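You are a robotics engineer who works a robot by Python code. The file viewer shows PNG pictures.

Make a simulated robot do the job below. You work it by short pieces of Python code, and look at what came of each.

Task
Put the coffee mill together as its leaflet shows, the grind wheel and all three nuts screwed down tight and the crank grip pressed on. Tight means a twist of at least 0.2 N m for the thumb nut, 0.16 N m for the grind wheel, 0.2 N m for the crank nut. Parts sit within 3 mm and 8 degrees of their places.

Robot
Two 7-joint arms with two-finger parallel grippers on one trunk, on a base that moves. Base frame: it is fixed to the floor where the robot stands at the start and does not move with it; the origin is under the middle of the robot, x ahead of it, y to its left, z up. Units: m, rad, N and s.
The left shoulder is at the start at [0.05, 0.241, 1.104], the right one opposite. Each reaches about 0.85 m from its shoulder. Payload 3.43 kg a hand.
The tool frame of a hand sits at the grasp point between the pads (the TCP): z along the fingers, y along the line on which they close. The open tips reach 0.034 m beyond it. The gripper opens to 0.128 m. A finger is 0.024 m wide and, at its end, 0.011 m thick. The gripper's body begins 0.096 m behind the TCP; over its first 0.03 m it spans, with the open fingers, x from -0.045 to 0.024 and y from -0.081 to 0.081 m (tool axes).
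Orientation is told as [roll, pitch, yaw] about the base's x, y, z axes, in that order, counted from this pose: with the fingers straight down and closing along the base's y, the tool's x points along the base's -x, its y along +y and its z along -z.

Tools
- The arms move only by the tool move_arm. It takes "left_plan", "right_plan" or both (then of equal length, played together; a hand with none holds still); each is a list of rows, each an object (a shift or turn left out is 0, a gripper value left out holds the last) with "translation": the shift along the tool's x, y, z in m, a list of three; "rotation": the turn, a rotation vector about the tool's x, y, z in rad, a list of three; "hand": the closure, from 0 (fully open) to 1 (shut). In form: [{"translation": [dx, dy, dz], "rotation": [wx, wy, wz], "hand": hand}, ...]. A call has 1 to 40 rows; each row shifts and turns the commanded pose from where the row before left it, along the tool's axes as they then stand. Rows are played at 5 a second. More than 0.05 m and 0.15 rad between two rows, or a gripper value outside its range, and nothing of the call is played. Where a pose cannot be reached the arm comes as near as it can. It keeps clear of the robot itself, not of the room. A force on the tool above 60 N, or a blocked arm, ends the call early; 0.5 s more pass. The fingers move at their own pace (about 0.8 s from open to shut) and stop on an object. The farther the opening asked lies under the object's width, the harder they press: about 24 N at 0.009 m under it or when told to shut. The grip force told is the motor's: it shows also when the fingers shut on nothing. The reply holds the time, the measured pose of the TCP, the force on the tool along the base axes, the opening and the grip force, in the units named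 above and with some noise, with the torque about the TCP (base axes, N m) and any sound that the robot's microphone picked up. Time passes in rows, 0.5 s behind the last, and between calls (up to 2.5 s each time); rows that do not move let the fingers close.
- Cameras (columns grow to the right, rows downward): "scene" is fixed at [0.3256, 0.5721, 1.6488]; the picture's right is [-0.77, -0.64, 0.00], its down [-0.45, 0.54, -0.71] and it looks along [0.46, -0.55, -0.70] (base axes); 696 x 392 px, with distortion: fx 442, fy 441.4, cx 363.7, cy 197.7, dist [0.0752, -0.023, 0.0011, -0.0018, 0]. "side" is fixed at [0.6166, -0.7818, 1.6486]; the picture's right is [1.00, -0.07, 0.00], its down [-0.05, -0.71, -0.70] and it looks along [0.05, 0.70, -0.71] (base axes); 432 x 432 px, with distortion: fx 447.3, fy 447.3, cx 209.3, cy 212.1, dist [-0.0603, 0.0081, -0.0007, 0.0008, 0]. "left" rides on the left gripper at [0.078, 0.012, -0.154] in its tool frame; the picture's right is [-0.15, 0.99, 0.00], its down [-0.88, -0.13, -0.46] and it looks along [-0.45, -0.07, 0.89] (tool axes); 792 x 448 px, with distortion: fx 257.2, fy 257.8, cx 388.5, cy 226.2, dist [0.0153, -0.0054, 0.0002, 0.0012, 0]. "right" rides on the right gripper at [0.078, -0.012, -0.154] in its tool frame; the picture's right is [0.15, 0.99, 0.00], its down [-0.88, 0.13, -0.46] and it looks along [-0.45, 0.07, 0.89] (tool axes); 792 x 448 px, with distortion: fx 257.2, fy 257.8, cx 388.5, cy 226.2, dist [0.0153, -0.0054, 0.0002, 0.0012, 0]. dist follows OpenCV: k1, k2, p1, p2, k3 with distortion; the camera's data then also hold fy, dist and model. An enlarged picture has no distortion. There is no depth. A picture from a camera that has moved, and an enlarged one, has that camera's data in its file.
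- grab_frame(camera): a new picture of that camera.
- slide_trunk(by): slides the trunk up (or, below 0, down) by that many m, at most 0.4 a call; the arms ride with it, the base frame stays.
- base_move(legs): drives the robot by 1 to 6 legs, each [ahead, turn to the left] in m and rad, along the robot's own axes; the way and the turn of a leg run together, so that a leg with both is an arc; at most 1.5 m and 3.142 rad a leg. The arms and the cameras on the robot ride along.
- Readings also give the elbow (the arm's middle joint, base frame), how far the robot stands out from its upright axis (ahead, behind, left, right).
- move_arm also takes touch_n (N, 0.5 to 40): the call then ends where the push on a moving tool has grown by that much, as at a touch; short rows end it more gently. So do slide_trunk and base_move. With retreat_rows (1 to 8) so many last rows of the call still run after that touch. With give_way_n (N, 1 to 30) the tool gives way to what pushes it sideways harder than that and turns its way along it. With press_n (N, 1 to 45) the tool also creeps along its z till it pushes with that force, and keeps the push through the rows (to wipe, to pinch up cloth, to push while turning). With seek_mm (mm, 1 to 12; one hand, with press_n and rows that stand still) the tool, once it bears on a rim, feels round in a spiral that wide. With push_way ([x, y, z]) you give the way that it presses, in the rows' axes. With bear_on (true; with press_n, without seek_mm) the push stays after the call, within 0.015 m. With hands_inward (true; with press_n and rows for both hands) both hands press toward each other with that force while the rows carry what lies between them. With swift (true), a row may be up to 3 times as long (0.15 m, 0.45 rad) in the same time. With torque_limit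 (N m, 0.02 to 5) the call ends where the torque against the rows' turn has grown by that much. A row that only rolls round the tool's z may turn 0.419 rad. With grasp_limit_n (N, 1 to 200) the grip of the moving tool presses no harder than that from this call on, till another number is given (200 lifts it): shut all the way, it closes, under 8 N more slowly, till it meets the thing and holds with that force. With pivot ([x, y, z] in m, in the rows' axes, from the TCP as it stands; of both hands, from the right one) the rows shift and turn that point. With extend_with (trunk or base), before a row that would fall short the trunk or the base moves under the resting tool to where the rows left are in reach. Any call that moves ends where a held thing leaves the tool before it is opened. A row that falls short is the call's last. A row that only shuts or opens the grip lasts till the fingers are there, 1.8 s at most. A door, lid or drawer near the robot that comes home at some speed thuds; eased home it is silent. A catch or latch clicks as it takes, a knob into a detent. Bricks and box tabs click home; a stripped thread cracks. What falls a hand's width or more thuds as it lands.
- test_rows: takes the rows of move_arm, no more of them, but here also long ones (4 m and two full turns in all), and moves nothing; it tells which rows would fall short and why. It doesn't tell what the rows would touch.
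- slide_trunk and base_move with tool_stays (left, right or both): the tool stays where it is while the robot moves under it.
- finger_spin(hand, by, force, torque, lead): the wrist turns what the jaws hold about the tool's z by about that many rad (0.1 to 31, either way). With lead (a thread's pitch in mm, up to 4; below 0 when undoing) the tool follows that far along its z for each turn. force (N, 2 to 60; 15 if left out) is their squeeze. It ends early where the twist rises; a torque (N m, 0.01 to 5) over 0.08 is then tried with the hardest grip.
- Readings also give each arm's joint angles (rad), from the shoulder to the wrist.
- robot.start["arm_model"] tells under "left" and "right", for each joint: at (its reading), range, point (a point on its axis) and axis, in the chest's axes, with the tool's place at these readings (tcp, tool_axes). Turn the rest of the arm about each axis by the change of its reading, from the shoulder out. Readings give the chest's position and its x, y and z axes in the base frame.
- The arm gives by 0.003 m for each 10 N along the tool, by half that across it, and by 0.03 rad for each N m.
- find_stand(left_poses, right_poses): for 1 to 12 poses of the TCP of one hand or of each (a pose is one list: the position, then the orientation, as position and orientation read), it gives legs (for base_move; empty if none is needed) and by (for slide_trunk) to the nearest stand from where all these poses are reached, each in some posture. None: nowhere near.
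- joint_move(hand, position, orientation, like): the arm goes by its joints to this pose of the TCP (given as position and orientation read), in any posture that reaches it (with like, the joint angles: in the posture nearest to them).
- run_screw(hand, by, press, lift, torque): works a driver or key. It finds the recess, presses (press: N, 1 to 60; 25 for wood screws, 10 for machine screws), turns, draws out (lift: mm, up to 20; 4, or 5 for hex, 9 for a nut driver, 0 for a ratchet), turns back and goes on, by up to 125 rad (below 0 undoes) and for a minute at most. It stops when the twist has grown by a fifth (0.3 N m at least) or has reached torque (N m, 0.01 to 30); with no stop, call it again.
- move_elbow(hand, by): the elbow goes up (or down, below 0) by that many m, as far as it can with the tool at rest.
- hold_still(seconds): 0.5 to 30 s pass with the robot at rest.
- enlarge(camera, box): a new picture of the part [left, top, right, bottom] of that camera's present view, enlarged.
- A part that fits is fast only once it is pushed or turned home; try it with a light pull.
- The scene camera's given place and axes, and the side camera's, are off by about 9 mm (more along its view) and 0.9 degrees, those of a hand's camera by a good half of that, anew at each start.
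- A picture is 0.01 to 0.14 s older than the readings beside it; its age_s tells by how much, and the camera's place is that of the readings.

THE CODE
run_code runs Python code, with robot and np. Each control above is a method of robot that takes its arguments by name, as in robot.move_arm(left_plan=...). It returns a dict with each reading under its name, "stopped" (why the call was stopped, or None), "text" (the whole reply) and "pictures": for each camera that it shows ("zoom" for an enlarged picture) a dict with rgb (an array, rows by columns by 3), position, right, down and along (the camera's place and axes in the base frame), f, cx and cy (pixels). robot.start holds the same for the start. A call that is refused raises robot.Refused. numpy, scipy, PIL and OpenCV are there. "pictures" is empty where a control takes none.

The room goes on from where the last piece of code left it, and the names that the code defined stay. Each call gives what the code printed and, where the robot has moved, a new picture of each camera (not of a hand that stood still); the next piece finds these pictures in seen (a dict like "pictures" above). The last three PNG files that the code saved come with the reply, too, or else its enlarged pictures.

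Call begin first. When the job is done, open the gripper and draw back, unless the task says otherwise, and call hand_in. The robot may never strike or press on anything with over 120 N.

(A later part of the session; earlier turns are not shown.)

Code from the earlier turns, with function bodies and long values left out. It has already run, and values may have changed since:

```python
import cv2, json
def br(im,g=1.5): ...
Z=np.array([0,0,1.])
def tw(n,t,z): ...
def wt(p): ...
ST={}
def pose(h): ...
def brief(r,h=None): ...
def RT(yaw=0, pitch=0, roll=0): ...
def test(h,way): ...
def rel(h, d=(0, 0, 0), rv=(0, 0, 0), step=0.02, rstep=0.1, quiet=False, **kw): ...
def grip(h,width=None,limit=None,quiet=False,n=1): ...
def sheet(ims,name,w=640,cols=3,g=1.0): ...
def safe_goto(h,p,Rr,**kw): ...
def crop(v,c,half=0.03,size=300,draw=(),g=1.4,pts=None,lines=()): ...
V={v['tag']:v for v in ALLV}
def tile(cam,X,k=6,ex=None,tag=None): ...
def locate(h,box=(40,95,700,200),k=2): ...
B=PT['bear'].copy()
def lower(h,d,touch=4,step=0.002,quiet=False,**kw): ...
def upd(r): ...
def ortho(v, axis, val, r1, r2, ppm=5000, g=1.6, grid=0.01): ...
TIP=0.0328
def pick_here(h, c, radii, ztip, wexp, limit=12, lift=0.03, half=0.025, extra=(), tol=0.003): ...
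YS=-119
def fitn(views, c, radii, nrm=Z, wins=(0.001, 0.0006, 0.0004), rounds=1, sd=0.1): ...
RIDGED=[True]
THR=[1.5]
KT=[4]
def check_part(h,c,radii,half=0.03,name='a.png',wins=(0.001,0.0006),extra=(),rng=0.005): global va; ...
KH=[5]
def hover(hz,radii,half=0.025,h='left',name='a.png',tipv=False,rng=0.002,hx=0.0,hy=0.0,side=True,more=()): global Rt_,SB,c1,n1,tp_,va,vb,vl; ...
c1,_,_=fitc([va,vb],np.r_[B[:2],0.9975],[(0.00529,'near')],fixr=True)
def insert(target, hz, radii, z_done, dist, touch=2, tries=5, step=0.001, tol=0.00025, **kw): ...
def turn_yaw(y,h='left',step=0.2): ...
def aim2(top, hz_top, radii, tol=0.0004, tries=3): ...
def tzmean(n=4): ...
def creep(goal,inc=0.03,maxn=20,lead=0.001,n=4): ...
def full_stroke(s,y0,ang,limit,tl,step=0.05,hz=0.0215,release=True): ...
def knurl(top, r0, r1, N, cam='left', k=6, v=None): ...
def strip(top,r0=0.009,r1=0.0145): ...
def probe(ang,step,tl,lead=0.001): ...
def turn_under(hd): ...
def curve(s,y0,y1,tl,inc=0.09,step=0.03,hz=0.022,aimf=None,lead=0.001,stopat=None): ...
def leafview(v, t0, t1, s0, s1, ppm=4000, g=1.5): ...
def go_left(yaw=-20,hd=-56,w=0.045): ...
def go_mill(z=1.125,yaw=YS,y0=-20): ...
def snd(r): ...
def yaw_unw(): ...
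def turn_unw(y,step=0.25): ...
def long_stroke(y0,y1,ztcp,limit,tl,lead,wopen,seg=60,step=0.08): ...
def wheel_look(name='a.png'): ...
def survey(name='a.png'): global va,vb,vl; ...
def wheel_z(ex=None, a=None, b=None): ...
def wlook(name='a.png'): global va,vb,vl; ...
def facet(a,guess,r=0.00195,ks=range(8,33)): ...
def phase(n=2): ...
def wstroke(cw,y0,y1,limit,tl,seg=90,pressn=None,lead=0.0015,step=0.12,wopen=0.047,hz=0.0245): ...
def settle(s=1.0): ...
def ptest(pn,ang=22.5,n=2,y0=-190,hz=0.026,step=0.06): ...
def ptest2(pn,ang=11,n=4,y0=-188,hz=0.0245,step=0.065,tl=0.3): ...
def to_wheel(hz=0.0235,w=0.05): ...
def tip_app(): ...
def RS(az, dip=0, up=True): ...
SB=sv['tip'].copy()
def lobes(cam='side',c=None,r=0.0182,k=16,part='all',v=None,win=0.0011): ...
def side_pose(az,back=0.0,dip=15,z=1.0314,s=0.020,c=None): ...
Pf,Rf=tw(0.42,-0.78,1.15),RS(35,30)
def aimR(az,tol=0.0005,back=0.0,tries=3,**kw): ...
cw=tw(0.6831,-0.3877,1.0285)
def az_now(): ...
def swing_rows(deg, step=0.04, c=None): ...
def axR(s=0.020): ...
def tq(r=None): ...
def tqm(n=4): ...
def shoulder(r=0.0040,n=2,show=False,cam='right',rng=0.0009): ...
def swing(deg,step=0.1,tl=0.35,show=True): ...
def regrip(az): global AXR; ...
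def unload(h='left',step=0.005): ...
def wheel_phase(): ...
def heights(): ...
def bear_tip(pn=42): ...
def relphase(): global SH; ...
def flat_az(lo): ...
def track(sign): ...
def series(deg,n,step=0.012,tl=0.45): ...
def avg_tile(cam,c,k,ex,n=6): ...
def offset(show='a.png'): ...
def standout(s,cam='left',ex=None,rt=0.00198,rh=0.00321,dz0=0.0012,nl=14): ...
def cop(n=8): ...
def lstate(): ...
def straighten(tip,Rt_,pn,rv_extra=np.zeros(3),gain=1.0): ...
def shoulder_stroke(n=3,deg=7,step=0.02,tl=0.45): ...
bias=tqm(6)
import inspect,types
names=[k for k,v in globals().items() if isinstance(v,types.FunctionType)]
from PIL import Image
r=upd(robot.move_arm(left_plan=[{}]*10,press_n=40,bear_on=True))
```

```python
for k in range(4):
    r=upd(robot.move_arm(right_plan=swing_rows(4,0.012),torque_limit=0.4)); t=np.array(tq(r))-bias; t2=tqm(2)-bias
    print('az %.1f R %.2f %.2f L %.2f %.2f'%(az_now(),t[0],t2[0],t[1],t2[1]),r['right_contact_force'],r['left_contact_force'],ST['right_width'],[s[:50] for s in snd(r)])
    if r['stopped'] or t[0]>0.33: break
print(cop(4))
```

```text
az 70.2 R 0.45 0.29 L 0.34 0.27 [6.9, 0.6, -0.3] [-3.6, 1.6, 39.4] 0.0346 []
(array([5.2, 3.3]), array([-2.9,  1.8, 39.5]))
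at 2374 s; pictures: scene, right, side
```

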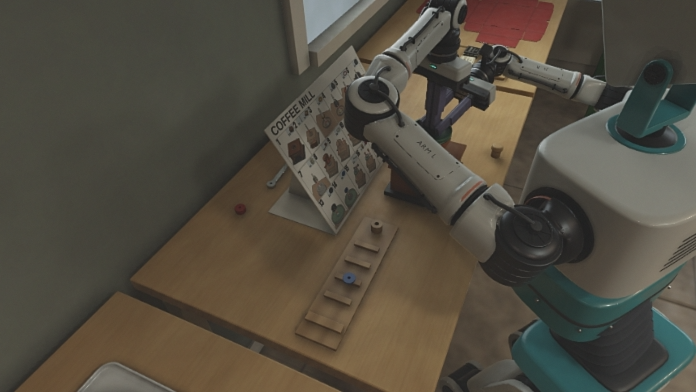

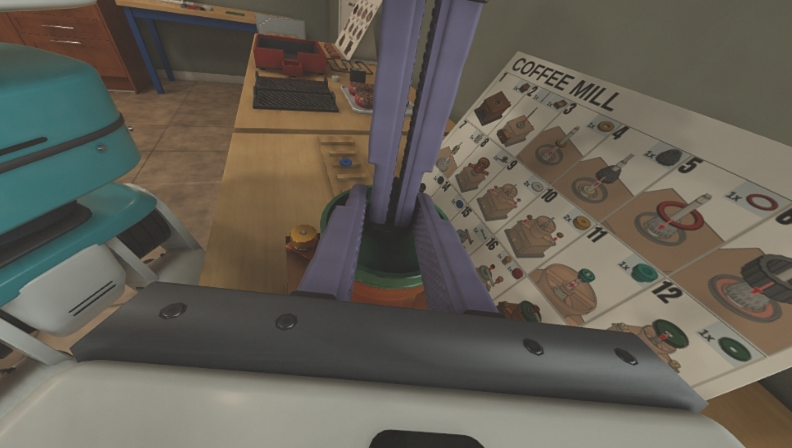

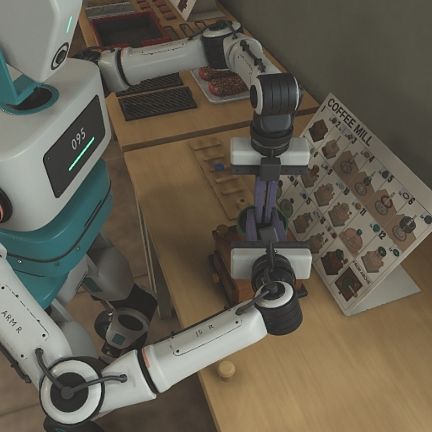

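```python
grip('right',0.048); unload(); grip('left',0.012); rel('left',(0,0,0.034)); settle(0.8)
print(relphase()); offset()
```

```text
right ntz [ 0.6774 -0.4064  1.035 ] ori [  -0.3   74.7 -109.9] F [0.33, -0.01, -0.06] w 0.0484 g 0.1 q [ 1.13  0.48 -1.04  1.29 -0.81  1.24 -1.28]
  >> right joints allow a turn about the tool's z of: [5.061, -1.92]
unloaded [0.11, -2.25, 1.98]
left ntz [ 0.6838 -0.3861  1.0619] ori [  -0.3    0.5 -109.9] F [-0.16, -1.01, 0.74] w 0.0114 g 0.3 q [ 1.82  0.24 -1.5   1.35  1.79 -1.76 -0.18]
  >> left joints allow a turn about the tool's z of: [2.793, -3.665]
left ntz [ 0.6833 -0.386   1.0944] ori [  -0.3    0.5 -109.9] F [-0.8, 0.1, -1.1] w 0.0114 g 0.1 q [ 1.87  0.22 -1.47  1.29  1.82 -1.82 -0.2 ]
  >> left joints allow a turn about the tool's z of: [2.793, -3.316]
(2.2, -7.3, -7.3, -9.5, 0.02)
shoulder r 3.97 hole: dz 0.19 r 5.26 inl 0.84 | outline dz 0.58 r 18.37
at 2386 s; pictures: scene, right, left, side, a.png
```

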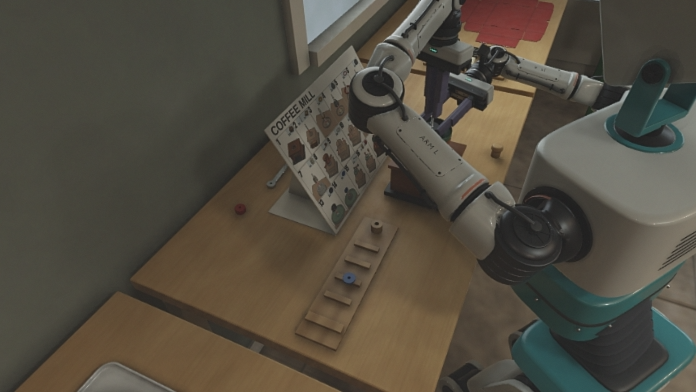

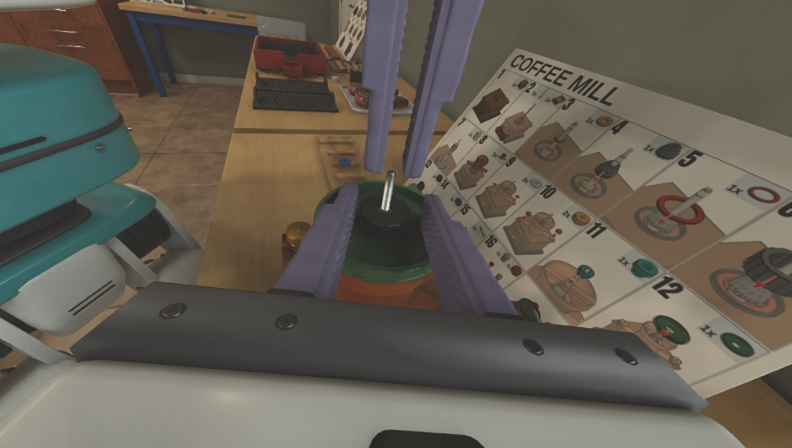

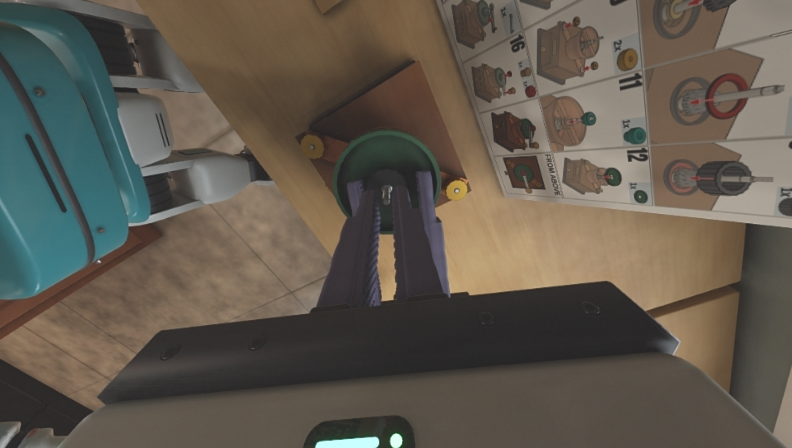

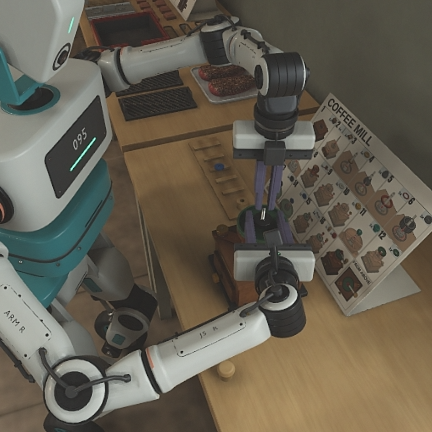

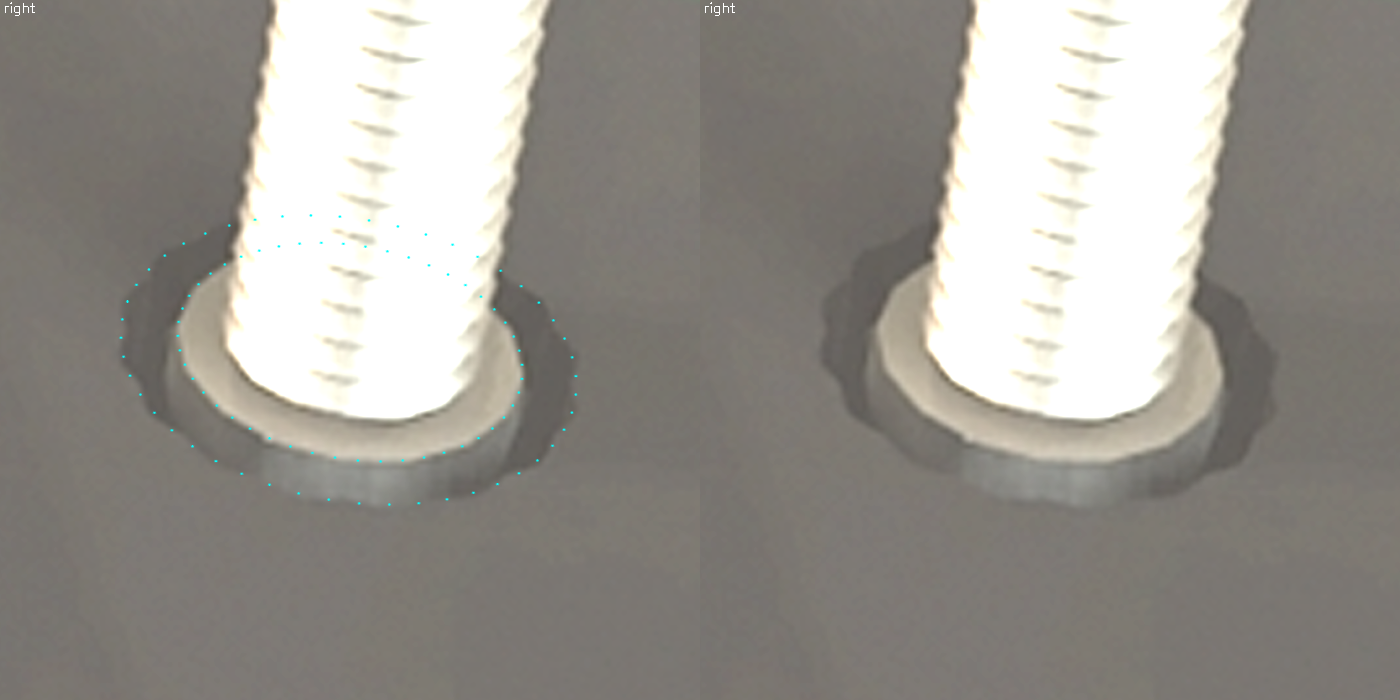

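```python
rel('left',(0,0,0.025),quiet=True)
r=upd(robot.move_arm(right_plan=[{'translation':[0.002,0,-0.014]}]*5,touch_n=5)); brief(r,'right')
print(Pf, wt(Pf))
```

```text
right ntz [ 0.6548 -0.4683  1.0634] ori [  -0.9   74.8 -110.5] F [-0.3, -0.5, 0.3] w 0.0484 g 0.0 q [ 1.18  0.57 -0.99  1.23 -0.76  1.39 -1.29]
  >> right joints allow a turn about the tool's z of: [5.061, -1.92]
[ 0.6115 -0.641   1.15  ] [ 0.42 -0.78  1.15]
at 2391 s; pictures: scene, right, left, side
```

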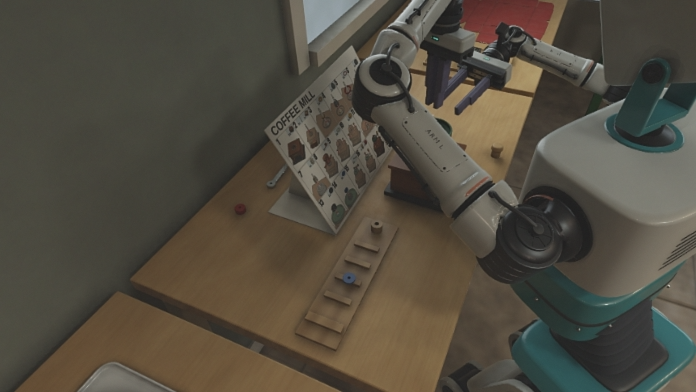

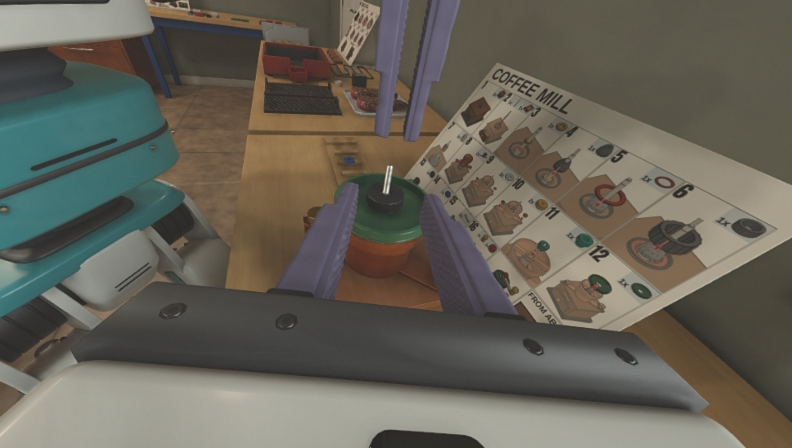

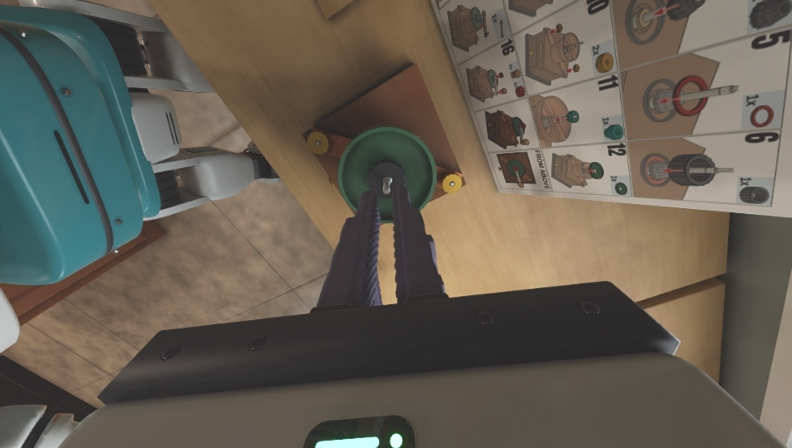

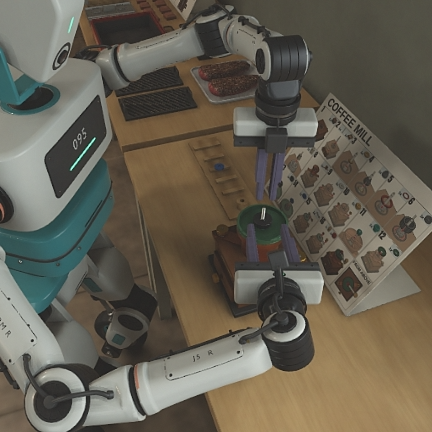

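```python
safe_goto('right',Pf,Rf,via=[(tw(0.58,-0.62,1.12),RS(60,20))])
up=tw(0.967-0.817,0,1.106-0.841); up/=np.linalg.norm(up)
vl=locate('left'); ims=[]
for t0 in (-0.20,-0.27,-0.34,-0.41,-0.478):
    c=tw(0.817,t0-0.035,0.841)+up*0.045
    a=tile('left',c,6,vl['ex']); ims.append(leafview(a,t0+0.002,t0-0.072,0.0,0.095,ppm=7000,g=1.5))
h=min(i.shape[0] for i in ims); w=min(i.shape[1] for i in ims)
Image.fromarray(np.hstack([i[:h,:w] for i in ims[:3]])).save('a.png'); Image.fromarray(np.hstack([i[:h,:w] for i in ims[3:]])).save('b.png')
```

```text
right ntz [ 0.4193 -0.7787  1.1495] ori [  -0.3   60.3 -145. ] F [-0.1, 0.7, -0.4] w 0.0484 g 0.1 q [ 1.36  1.25 -0.85  1.07 -0.83  1.71 -1.17]
  >> right joints allow a turn about the tool's z of: [4.189, -1.92]
at 2395 s; pictures: scene, right, side, a.png, b.png
```

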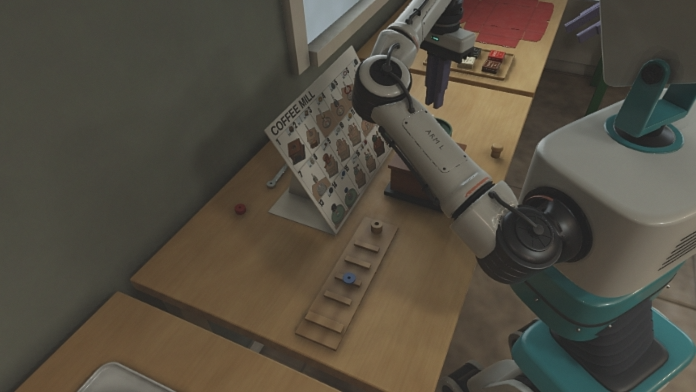

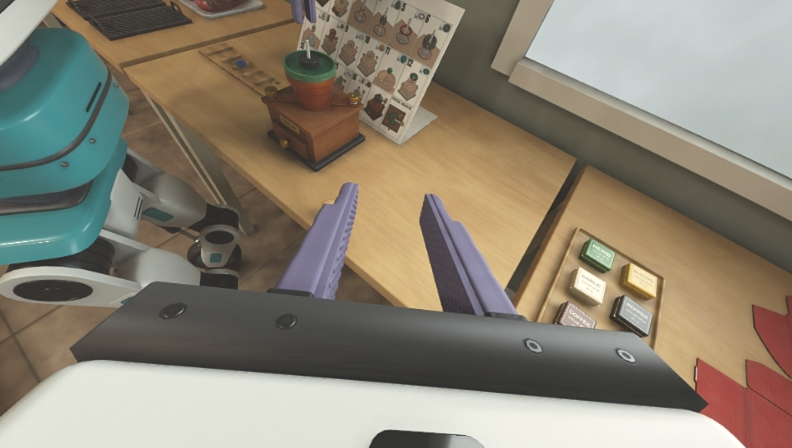

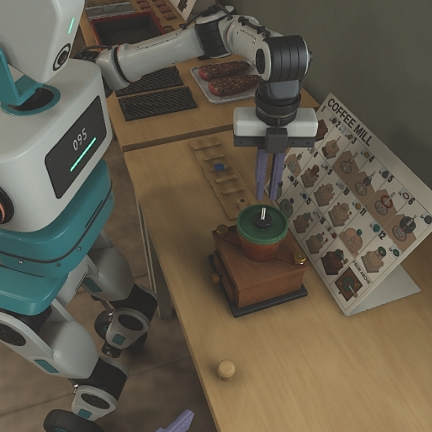

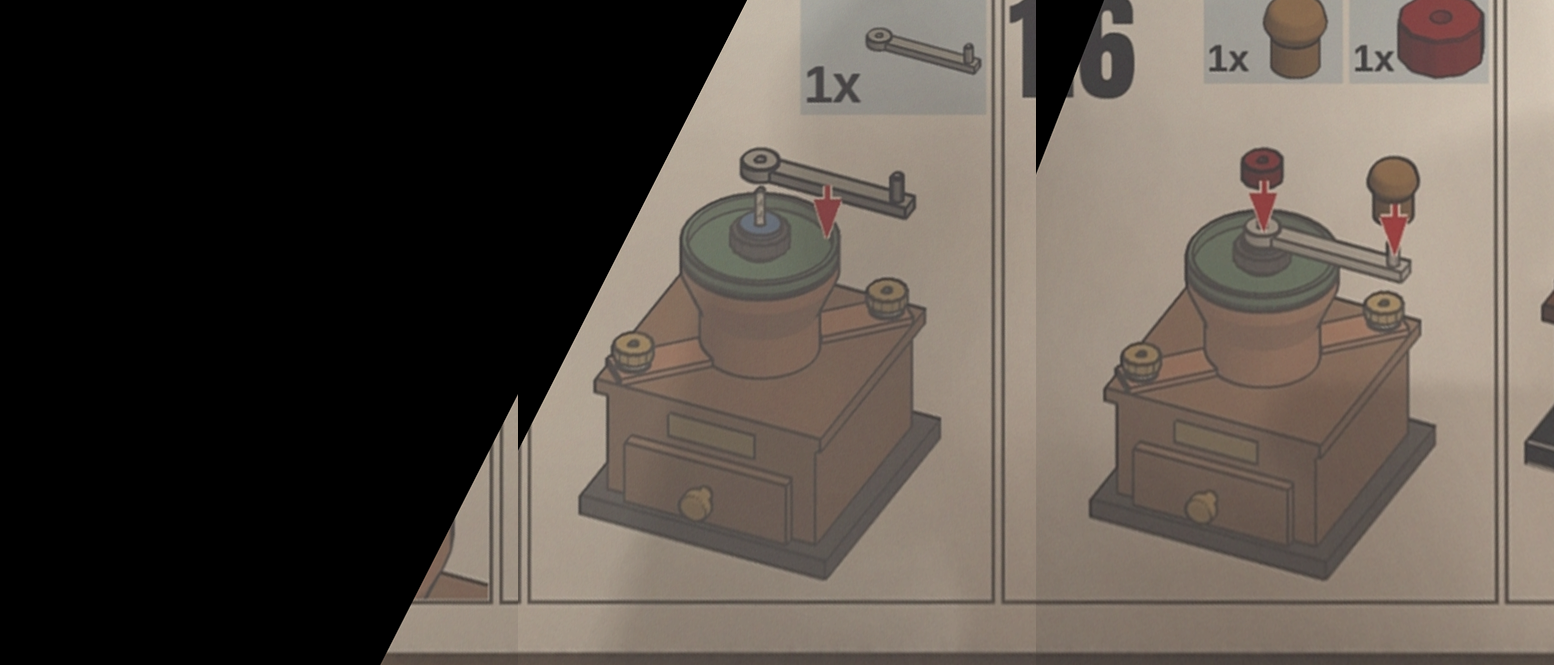

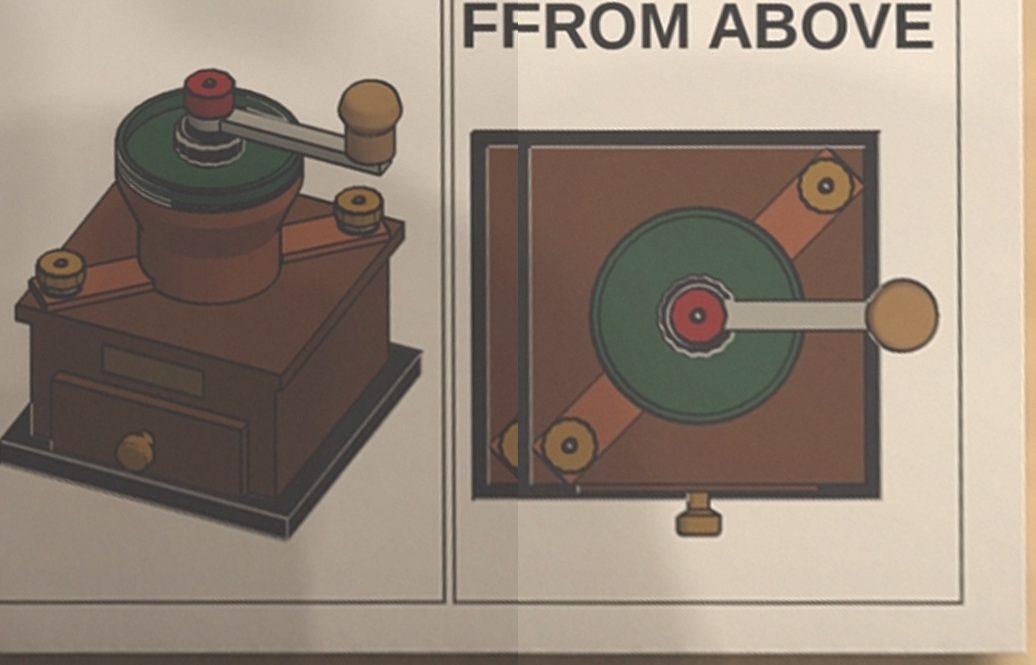

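```python
cb=tw(0.7294,-0.0177,0.861)
via=[(tw(0.72,-0.26,1.125),RT(-85)),(tw(0.76,-0.10,1.08),RT(-45)),(tw(0.75,-0.03,1.0),RT(-15))]
print(test('left',via+[(cb+Z*0.10,RT(0)),(cb+Z*0.028,RT(0))])['text'])
```

```text
every row is in reach
at 2395 s; pictures: scene, side
```

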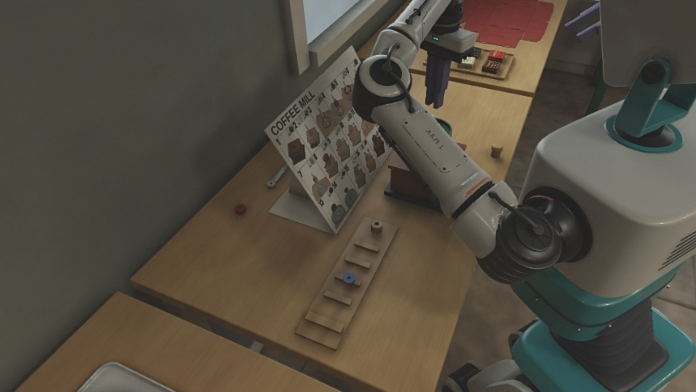

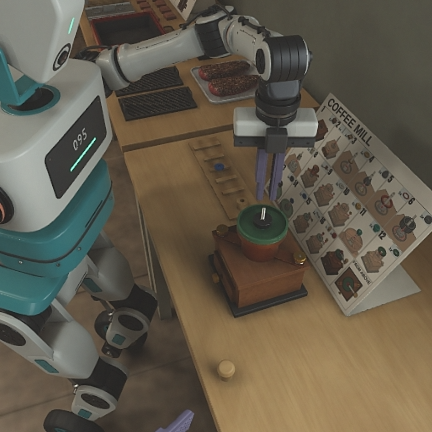

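```python
safe_goto('left',cb+Z*0.075,RT(0),via=via,hand=1-0.042/0.128); settle(0.8)
RIDGED[0]=False; THR[0]=2.5; KT[0]=5
RBW=[(0.01366,'far'),(0.00328,'all')]
ok,dw,d=check_part('left',cb,RBW,half=0.03); print(ok,wt(dw))
```

```text
left ntz [ 0.73   -0.0165  0.9365] ori [ 0.1 -0.2  0.2] F [0.2, -0.7, -0.3] w 0.0417 g 0.0 q [ 1.77  1.55 -1.74  2.26  1.59 -1.6   1.32]
  >> left joints allow a turn about the tool's z of: [4.189, -1.571]
[ 0.7302 -0.0179  0.861 ] r [13.66  3.28] good 2 / 2 [1. 1.]
   part in tool (mm) [-0.03  0.27 76.78]
True [ 0.0001  0.0003 -0.0768]
at 2403 s; pictures: scene, left, side, a.png
```

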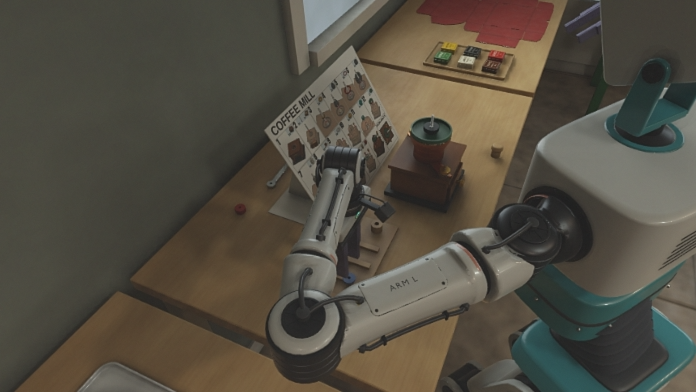

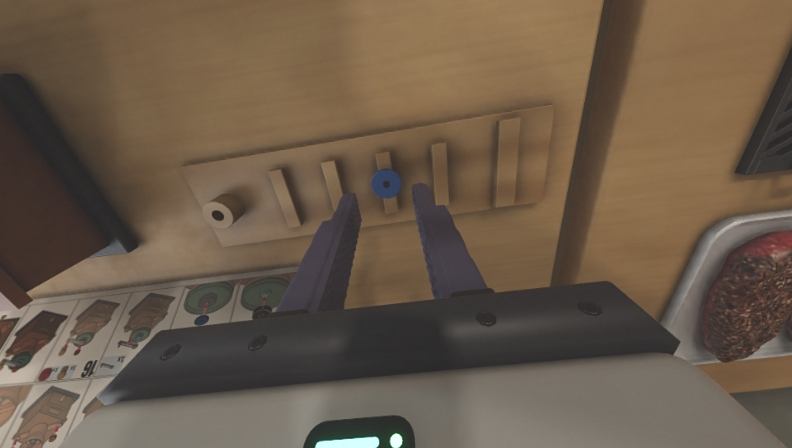

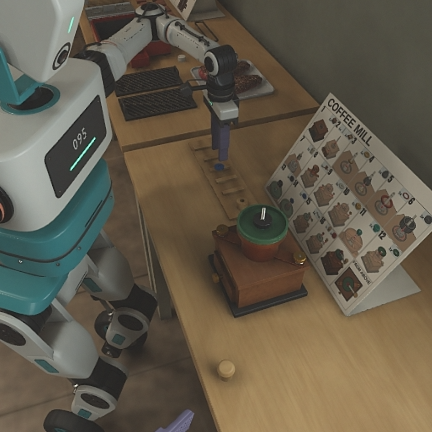

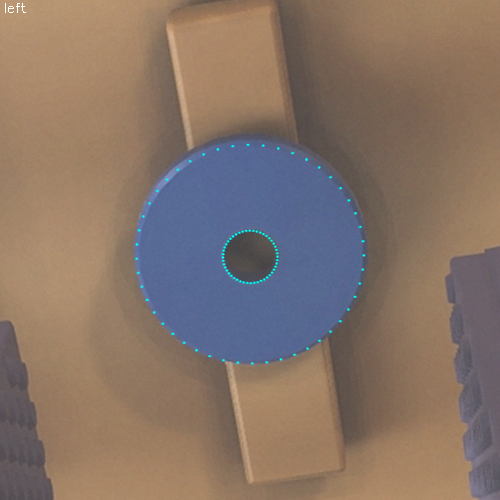

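```python
hz=pick_here('left',cb,RBW,0.8555,0.0265,limit=12,lift=0.03,half=0.025); print(hz)
```

```text
[ 0.7302 -0.0179  0.861 ] r [13.66  3.28] good 2 / 2 [1. 1.]
   part in tool (mm) [-0.02  0.27 76.78]
[ 0.7309 -0.0183  0.861 ] r [13.66  3.28] good 2 / 2 [1. 1.]
   part in tool (mm) [ 0.1  -0.17 27.81]
left ntz [ 0.7305 -0.0177  0.888 ] ori [ 0.1 -0.2  0.1] F [-0.04, 0.06, 0.15] w 0.027 g 11.3 q [ 1.66  1.54 -1.81  2.26  1.48 -1.45  1.32]
  >> left joints allow a turn about the tool's z of: [4.189, -1.571]
left ntz [ 0.7302 -0.0168  0.9174] ori [ 0.1 -0.2  0.1] F [-0.02, 0.12, -0.2] w 0.027 g 11.2 q [ 1.7   1.55 -1.74  2.26  1.55 -1.54  1.32]
[ 0.7306 -0.0171  0.8896] r [13.66  3.28] good 2 / 2 [0.82 0.7 ]
   part in tool (mm) [-0.3   0.2  28.74]
0.027813611390971466
at 2411 s; pictures: scene, left, side, a.png
```

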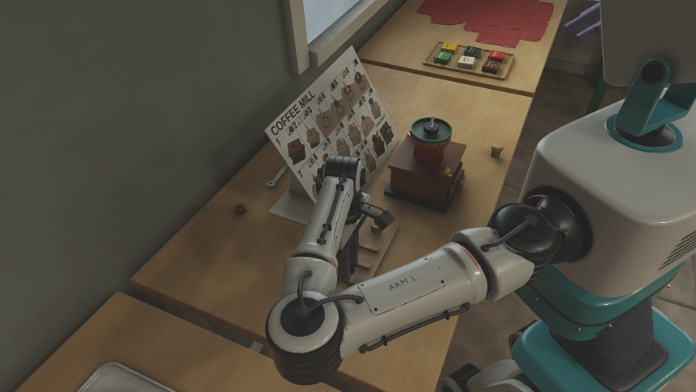

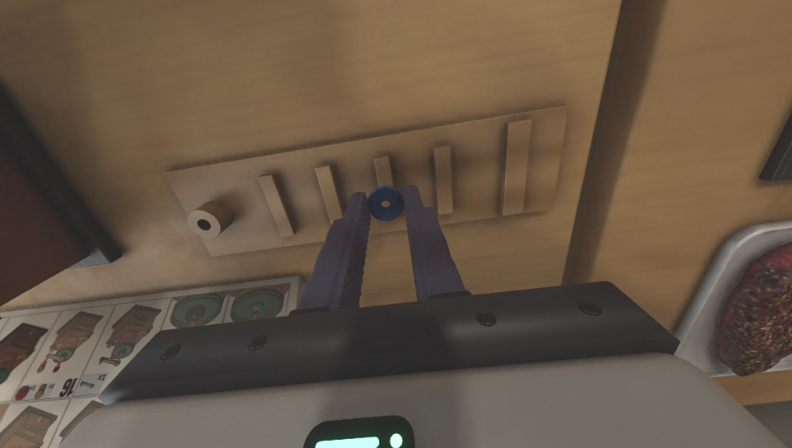

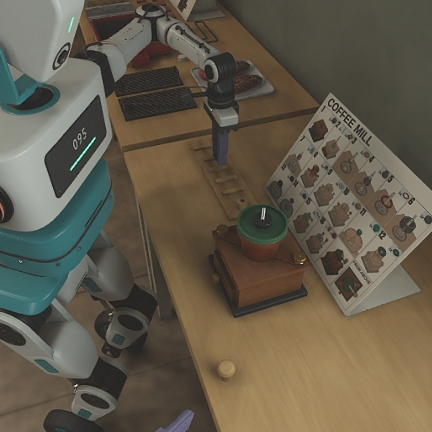

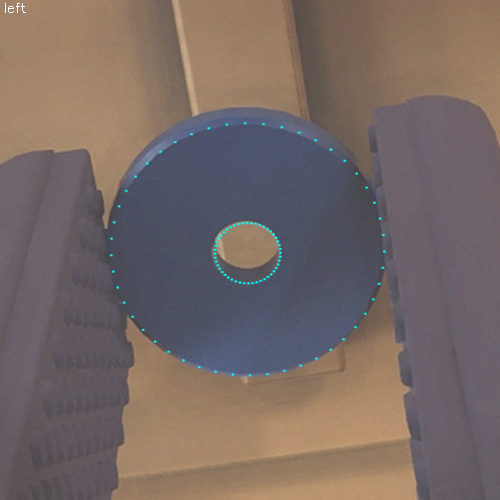

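```python
safe_goto('left',np.r_[B[:2],1.118],RT(YS),via=[(tw(0.75,-0.03,1.0),RT(-15)),(tw(0.76,-0.10,1.09),RT(-45)),(tw(0.72,-0.26,1.128),RT(-85))]); settle(0.9)
KH[0]=5; print(wt(SB)); hover(hz,RBW,tipv=True); print('tip',wt(SB),'washer',wt(c1))
```

```text
left ntz [ 0.6834 -0.3876  1.1198] ori [  -0.2    0.2 -119.1] F [-0.7, -0.5, 0.4] w 0.027 g 11.4 q [ 1.96  0.2  -1.53  1.24  1.9  -1.8  -0.39]
  >> left joints allow a turn about the tool's z of: [2.618, -3.84]
[ 0.6834 -0.3879  1.0591]
n 46 tcp [ 0.6831 -0.3878  1.1195] [  -0.07    0.04 -119.04]
[ 0.6832 -0.3878  1.0917] r [13.66  3.28] good 2 / 2 [0.76 0.88]
   in tool, z assumed [ 0.07  0.11 27.81]
[ 0.6834 -0.3875  1.0924] r [13.66  3.28] good 4 / 4 [0.76 0.88 0.97 0.82]
   in tool, two views [ 0.41  0.17 27.09]
[ 0.6778 -0.3969  1.0694] r [1.95] good 1 / 2 [0.3  0.72]
tip [ 0.6834 -0.3879  1.0591] washer [ 0.6834 -0.3875  1.0924]
at 2419 s; pictures: scene, left, side, a.png
```

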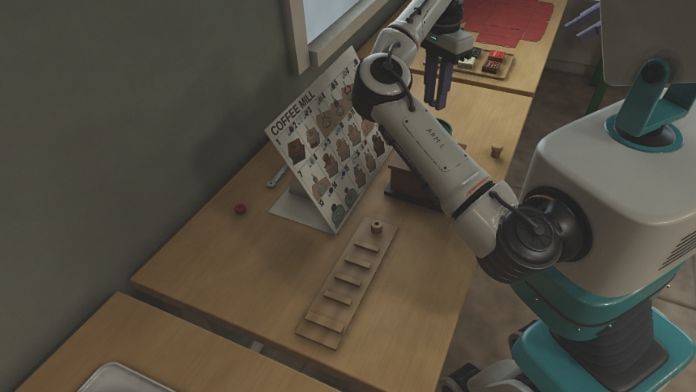

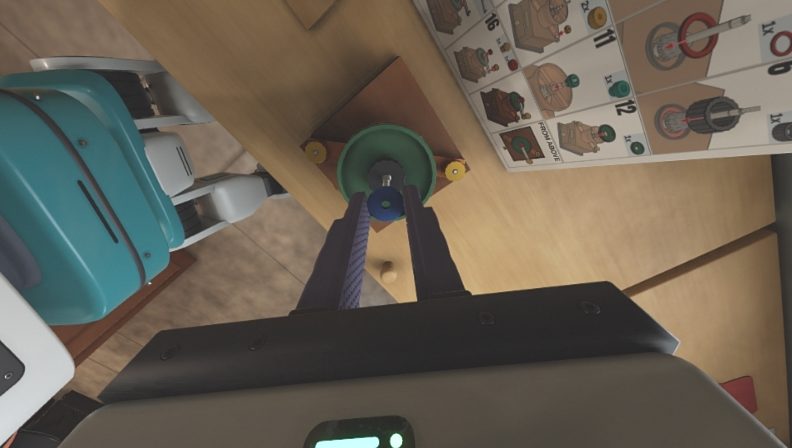

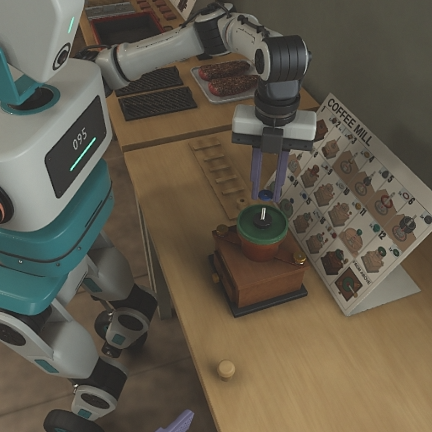

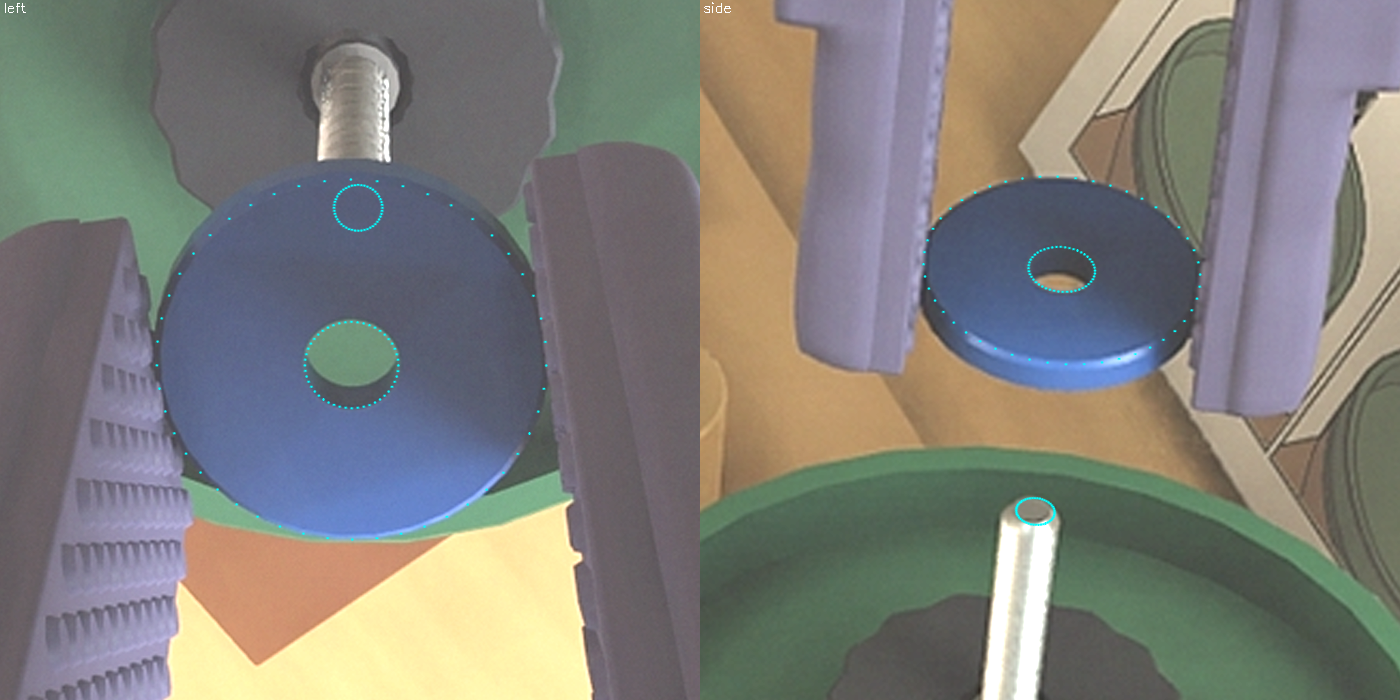

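```python
hz=0.0272
rel('left',(0,0,-(c1[2]-0.004-SB[2]-0.003)),step=0.005,touch_n=2,quiet=True); settle(0.7)
tgt=SB+tw(-0.0002,0,0)
ok=insert(tgt,hz,RBW,z_done=SB[2]+hz-0.002,dist=0.003); print(ok); brief(ST,'left'); hover(hz,RBW)
```

```text
n 46 tcp [ 0.6828 -0.3881  1.0925] [  -0.09    0.07 -119.  ]
[ 0.683  -0.3878  1.0653] r [13.66  3.28] good 2 / 2 [0.88 0.92]
   in tool, z assumed [ 0.36  0.15 27.2 ]
[ 0.683  -0.3877  1.0656] r [13.66  3.28] good 4 / 4 [0.88 0.92 0.97 0.9 ]
   in tool, two views [ 0.48  0.08 26.97]
err [ 0.15 -0.26 -6.45]
   went down 13.1 of 12.5 mm
True
left ntz [ 0.6845 -0.3881  1.0808] ori [  -0.1    0.  -118.9] F [-0.05, 0.34, -0.29] w 0.027 g 10.8 q [ 1.9   0.24 -1.56  1.32  1.86 -1.73 -0.36]
n 46 tcp [ 0.6831 -0.3883  1.0809] [  -0.12    0.09 -118.99]
[ 0.6831 -0.3881  1.0537] r [13.66  3.28] good 2 / 2 [0.88 0.67]
   in tool, z assumed [ 0.19 -0.02 27.2 ]
[ 0.6833 -0.3879  1.0541] r [13.66  3.28] good 3 / 4 [0.91 0.62 0.73 0.52]
   in tool, two views [ 0.39  0.06 26.85]
at 2427 s; pictures: scene, left, side, a.png
```

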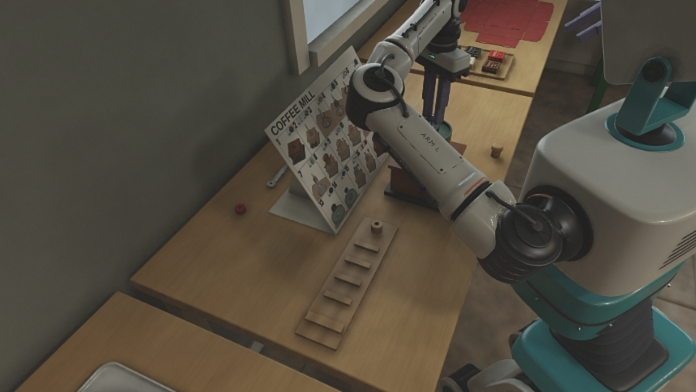

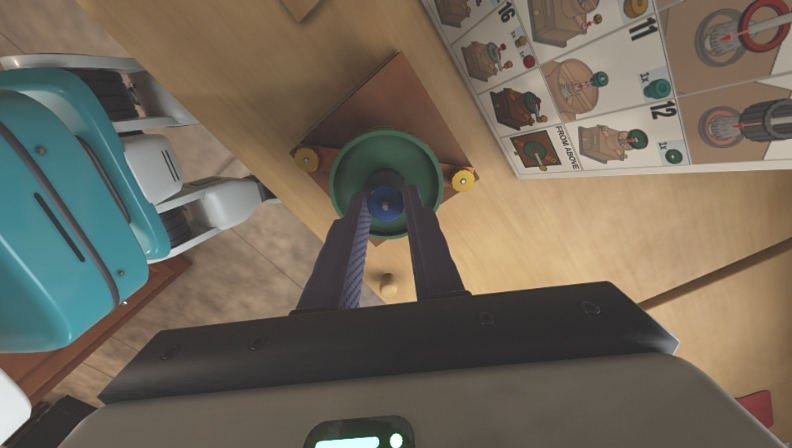

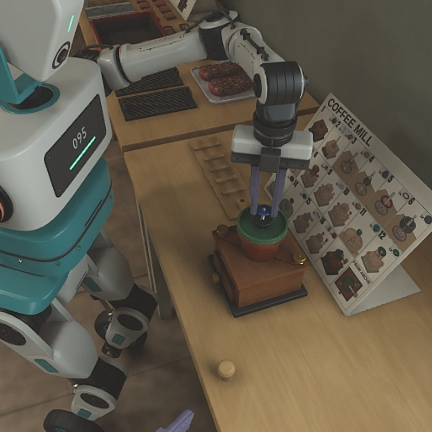

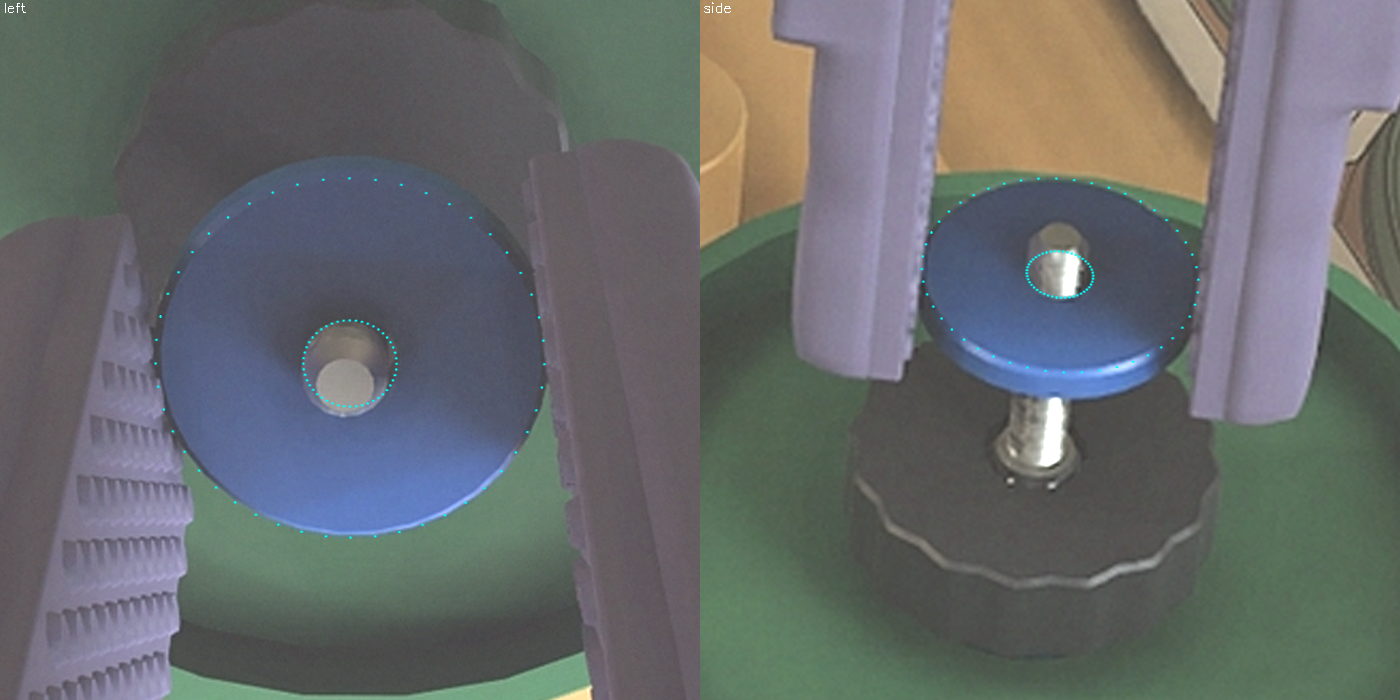

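```python
lower('left',0.022,touch=2,step=0.002); settle(0.5); print(pose('left')[0][2]-TIP)
if pose('left')[0][2]-TIP<1.031:
    rel('left',(0,0,0.0006),quiet=True); grip('left',0.038); rel('left',(0,0,0.045),step=0.01); settle(0.8)
    vl=locate('left'); c=np.r_[cw[:2],1.0327]; va=tile('left',c,6,vl['ex']); vb=tile('side',c,6)
    cbw,n_=fitn([va,vb],c,[(0.01366,'far')],wins=(0.0015,0.0008,0.0005))
    sheet([crop(u,c,0.03,700,g=1.8,draw=[(cbw,0.01366)]) for u in (va,vb)],'a.png',w=700)
```

```text
left ntz [ 0.6826 -0.3879  1.0622] ori [  -0.1    0.  -118.9] F [-0.7, 0.1, 0.8] w 0.027 g 11.3 q [ 1.87  0.24 -1.57  1.35  1.84 -1.7  -0.35]
STOPPED: stopped in row 12 (left hand): the force on the tool changed by as much as was asked; the commanded pose now lies on the row's line, as far along as the tool got
  >> left joints allow a turn about the tool's z of: [2.618, -3.84] | stopped in row 12 (left hand): the force on the tool changed by as much as was asked; the commanded pose now lies on the row's line, as far along as the tool got
   went down 18.6 of 22.0 mm
1.0294
left ntz [ 0.6823 -0.3881  1.0623] ori [  -0.1    0.  -118.9] F [0.03, 0.14, -0.02] w 0.0378 g 0.1 q [ 1.87  0.24 -1.57  1.35  1.84 -1.7  -0.35]
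  >> left joints allow a turn about the tool's z of: [2.618, -3.84]
left ntz [ 0.682  -0.3876  1.1088] ori [  -0.1    0.1 -119.1] F [0.5, 0.6, -0.5] w 0.0378 g 0.0 q [ 1.93  0.22 -1.52  1.27  1.87 -1.79 -0.38]
  >> left joints allow a turn about the tool's z of: [2.618, -3.84]
   centre [ 0.6839 -0.3877  1.0326] tilt deg (n,t) [2.53 1.01] inl 0.82
at 2434 s; pictures: scene, left, side, a.png
```

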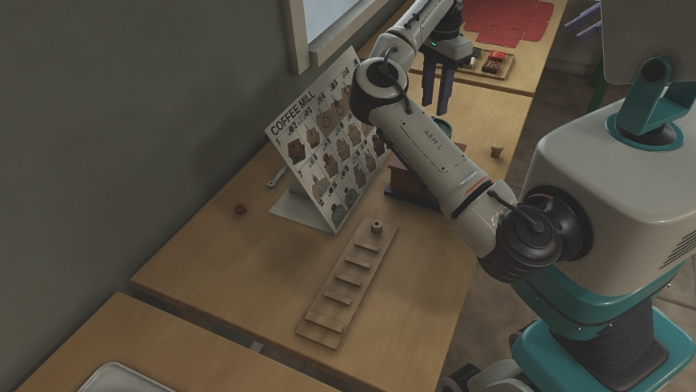

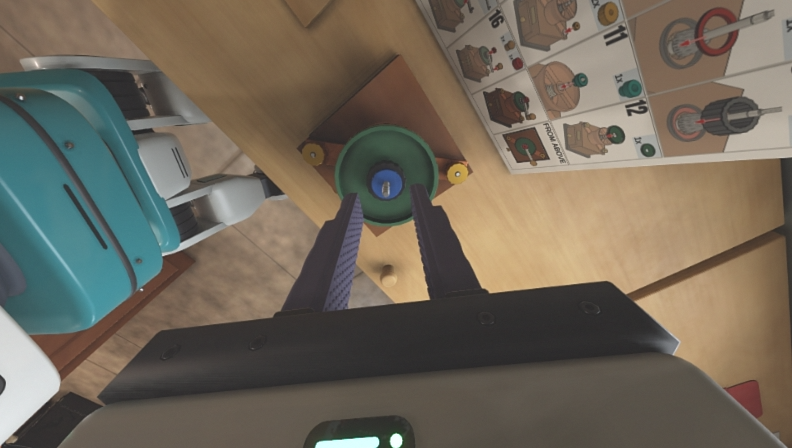

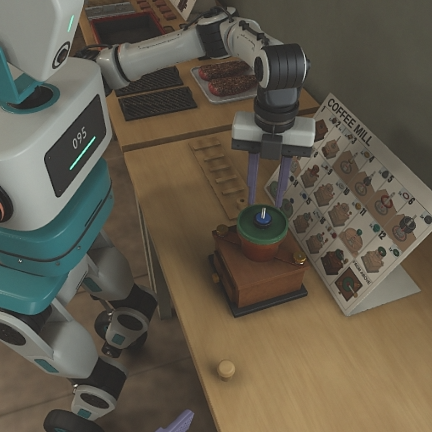

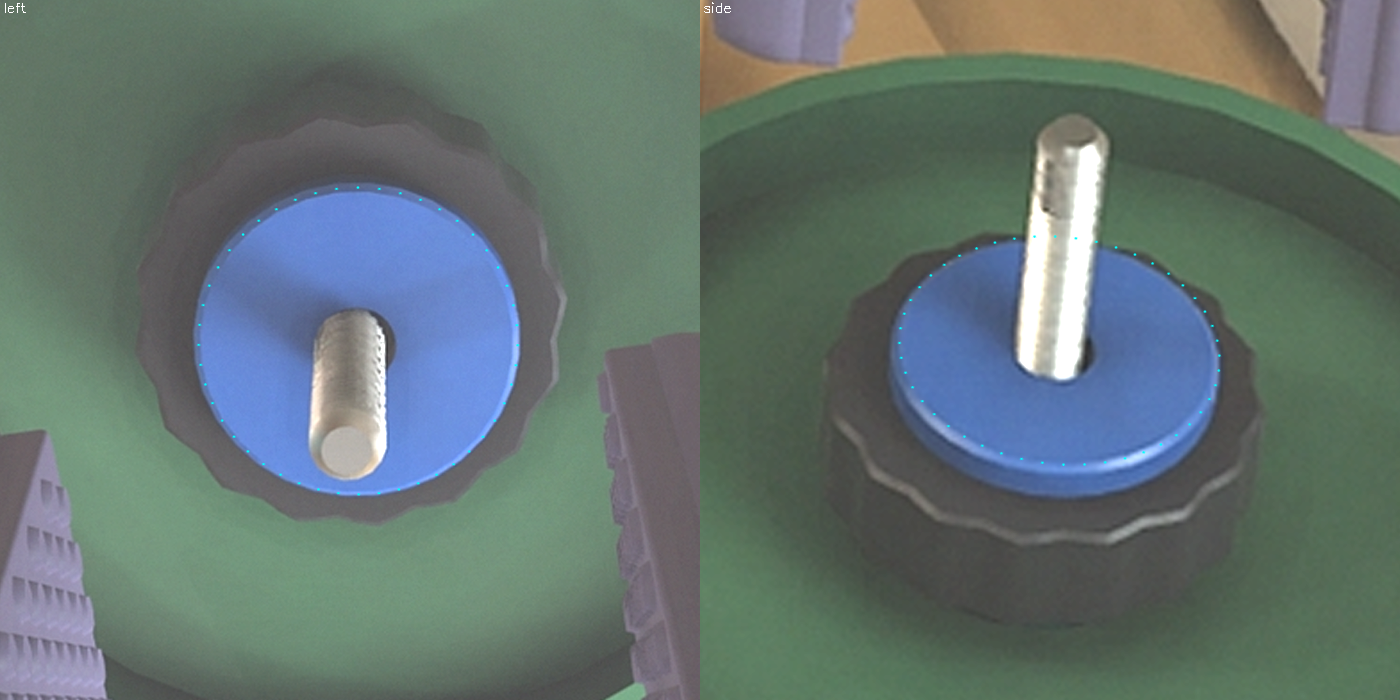

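```python
for k in ['k0','k1','k2']:
    v=V[k]; print(k,type(v),v['rgb'].shape,wt(v['position']),wt(v['along']))
Image.fromarray(br(V['k0']['rgb'],1.5)).save('a.png'); Image.fromarray(br(V['k2']['rgb'],1.5)).save('b.png')
```

```text
k0 <class 'dict'> (1202, 2799, 3) [0.9828 0.0406 1.0952] [ 0.4518 -0.0659 -0.8897]
k1 <class 'dict'> (1205, 2135, 3) [0.9886 0.0346 1.0793] [ 0.4513 -0.0639 -0.8901]
k2 <class 'dict'> (1589, 2809, 3) [0.9642 0.0512 1.1439] [ 0.4472 -0.0715 -0.8915]
at 2434 s; pictures: none, as the robot has not moved
```

View /dev/null

```text
Cannot view /dev/null: it is not a regular file (a FIFO, device or socket).
```

```python
import os
print(os.getcwd(), os.path.getsize('a.png'))
im=br(V['k2']['rgb'],1.5); Image.fromarray(cv2.resize(im,(1404,794),interpolation=cv2.INTER_AREA)).save('b.png')
o=[ortho(V[k],'z',0.849,(-0.06,-0.34),(1.0,1.11),ppm=4000) for k in ('k0','k2')]
Image.fromarray(np.vstack(o)).save('a.png'); r=settle(0.5)
```

```text
/workdir/runs/start0 2923445
at 2434 s; pictures: scene, side, b.png, a.png
```

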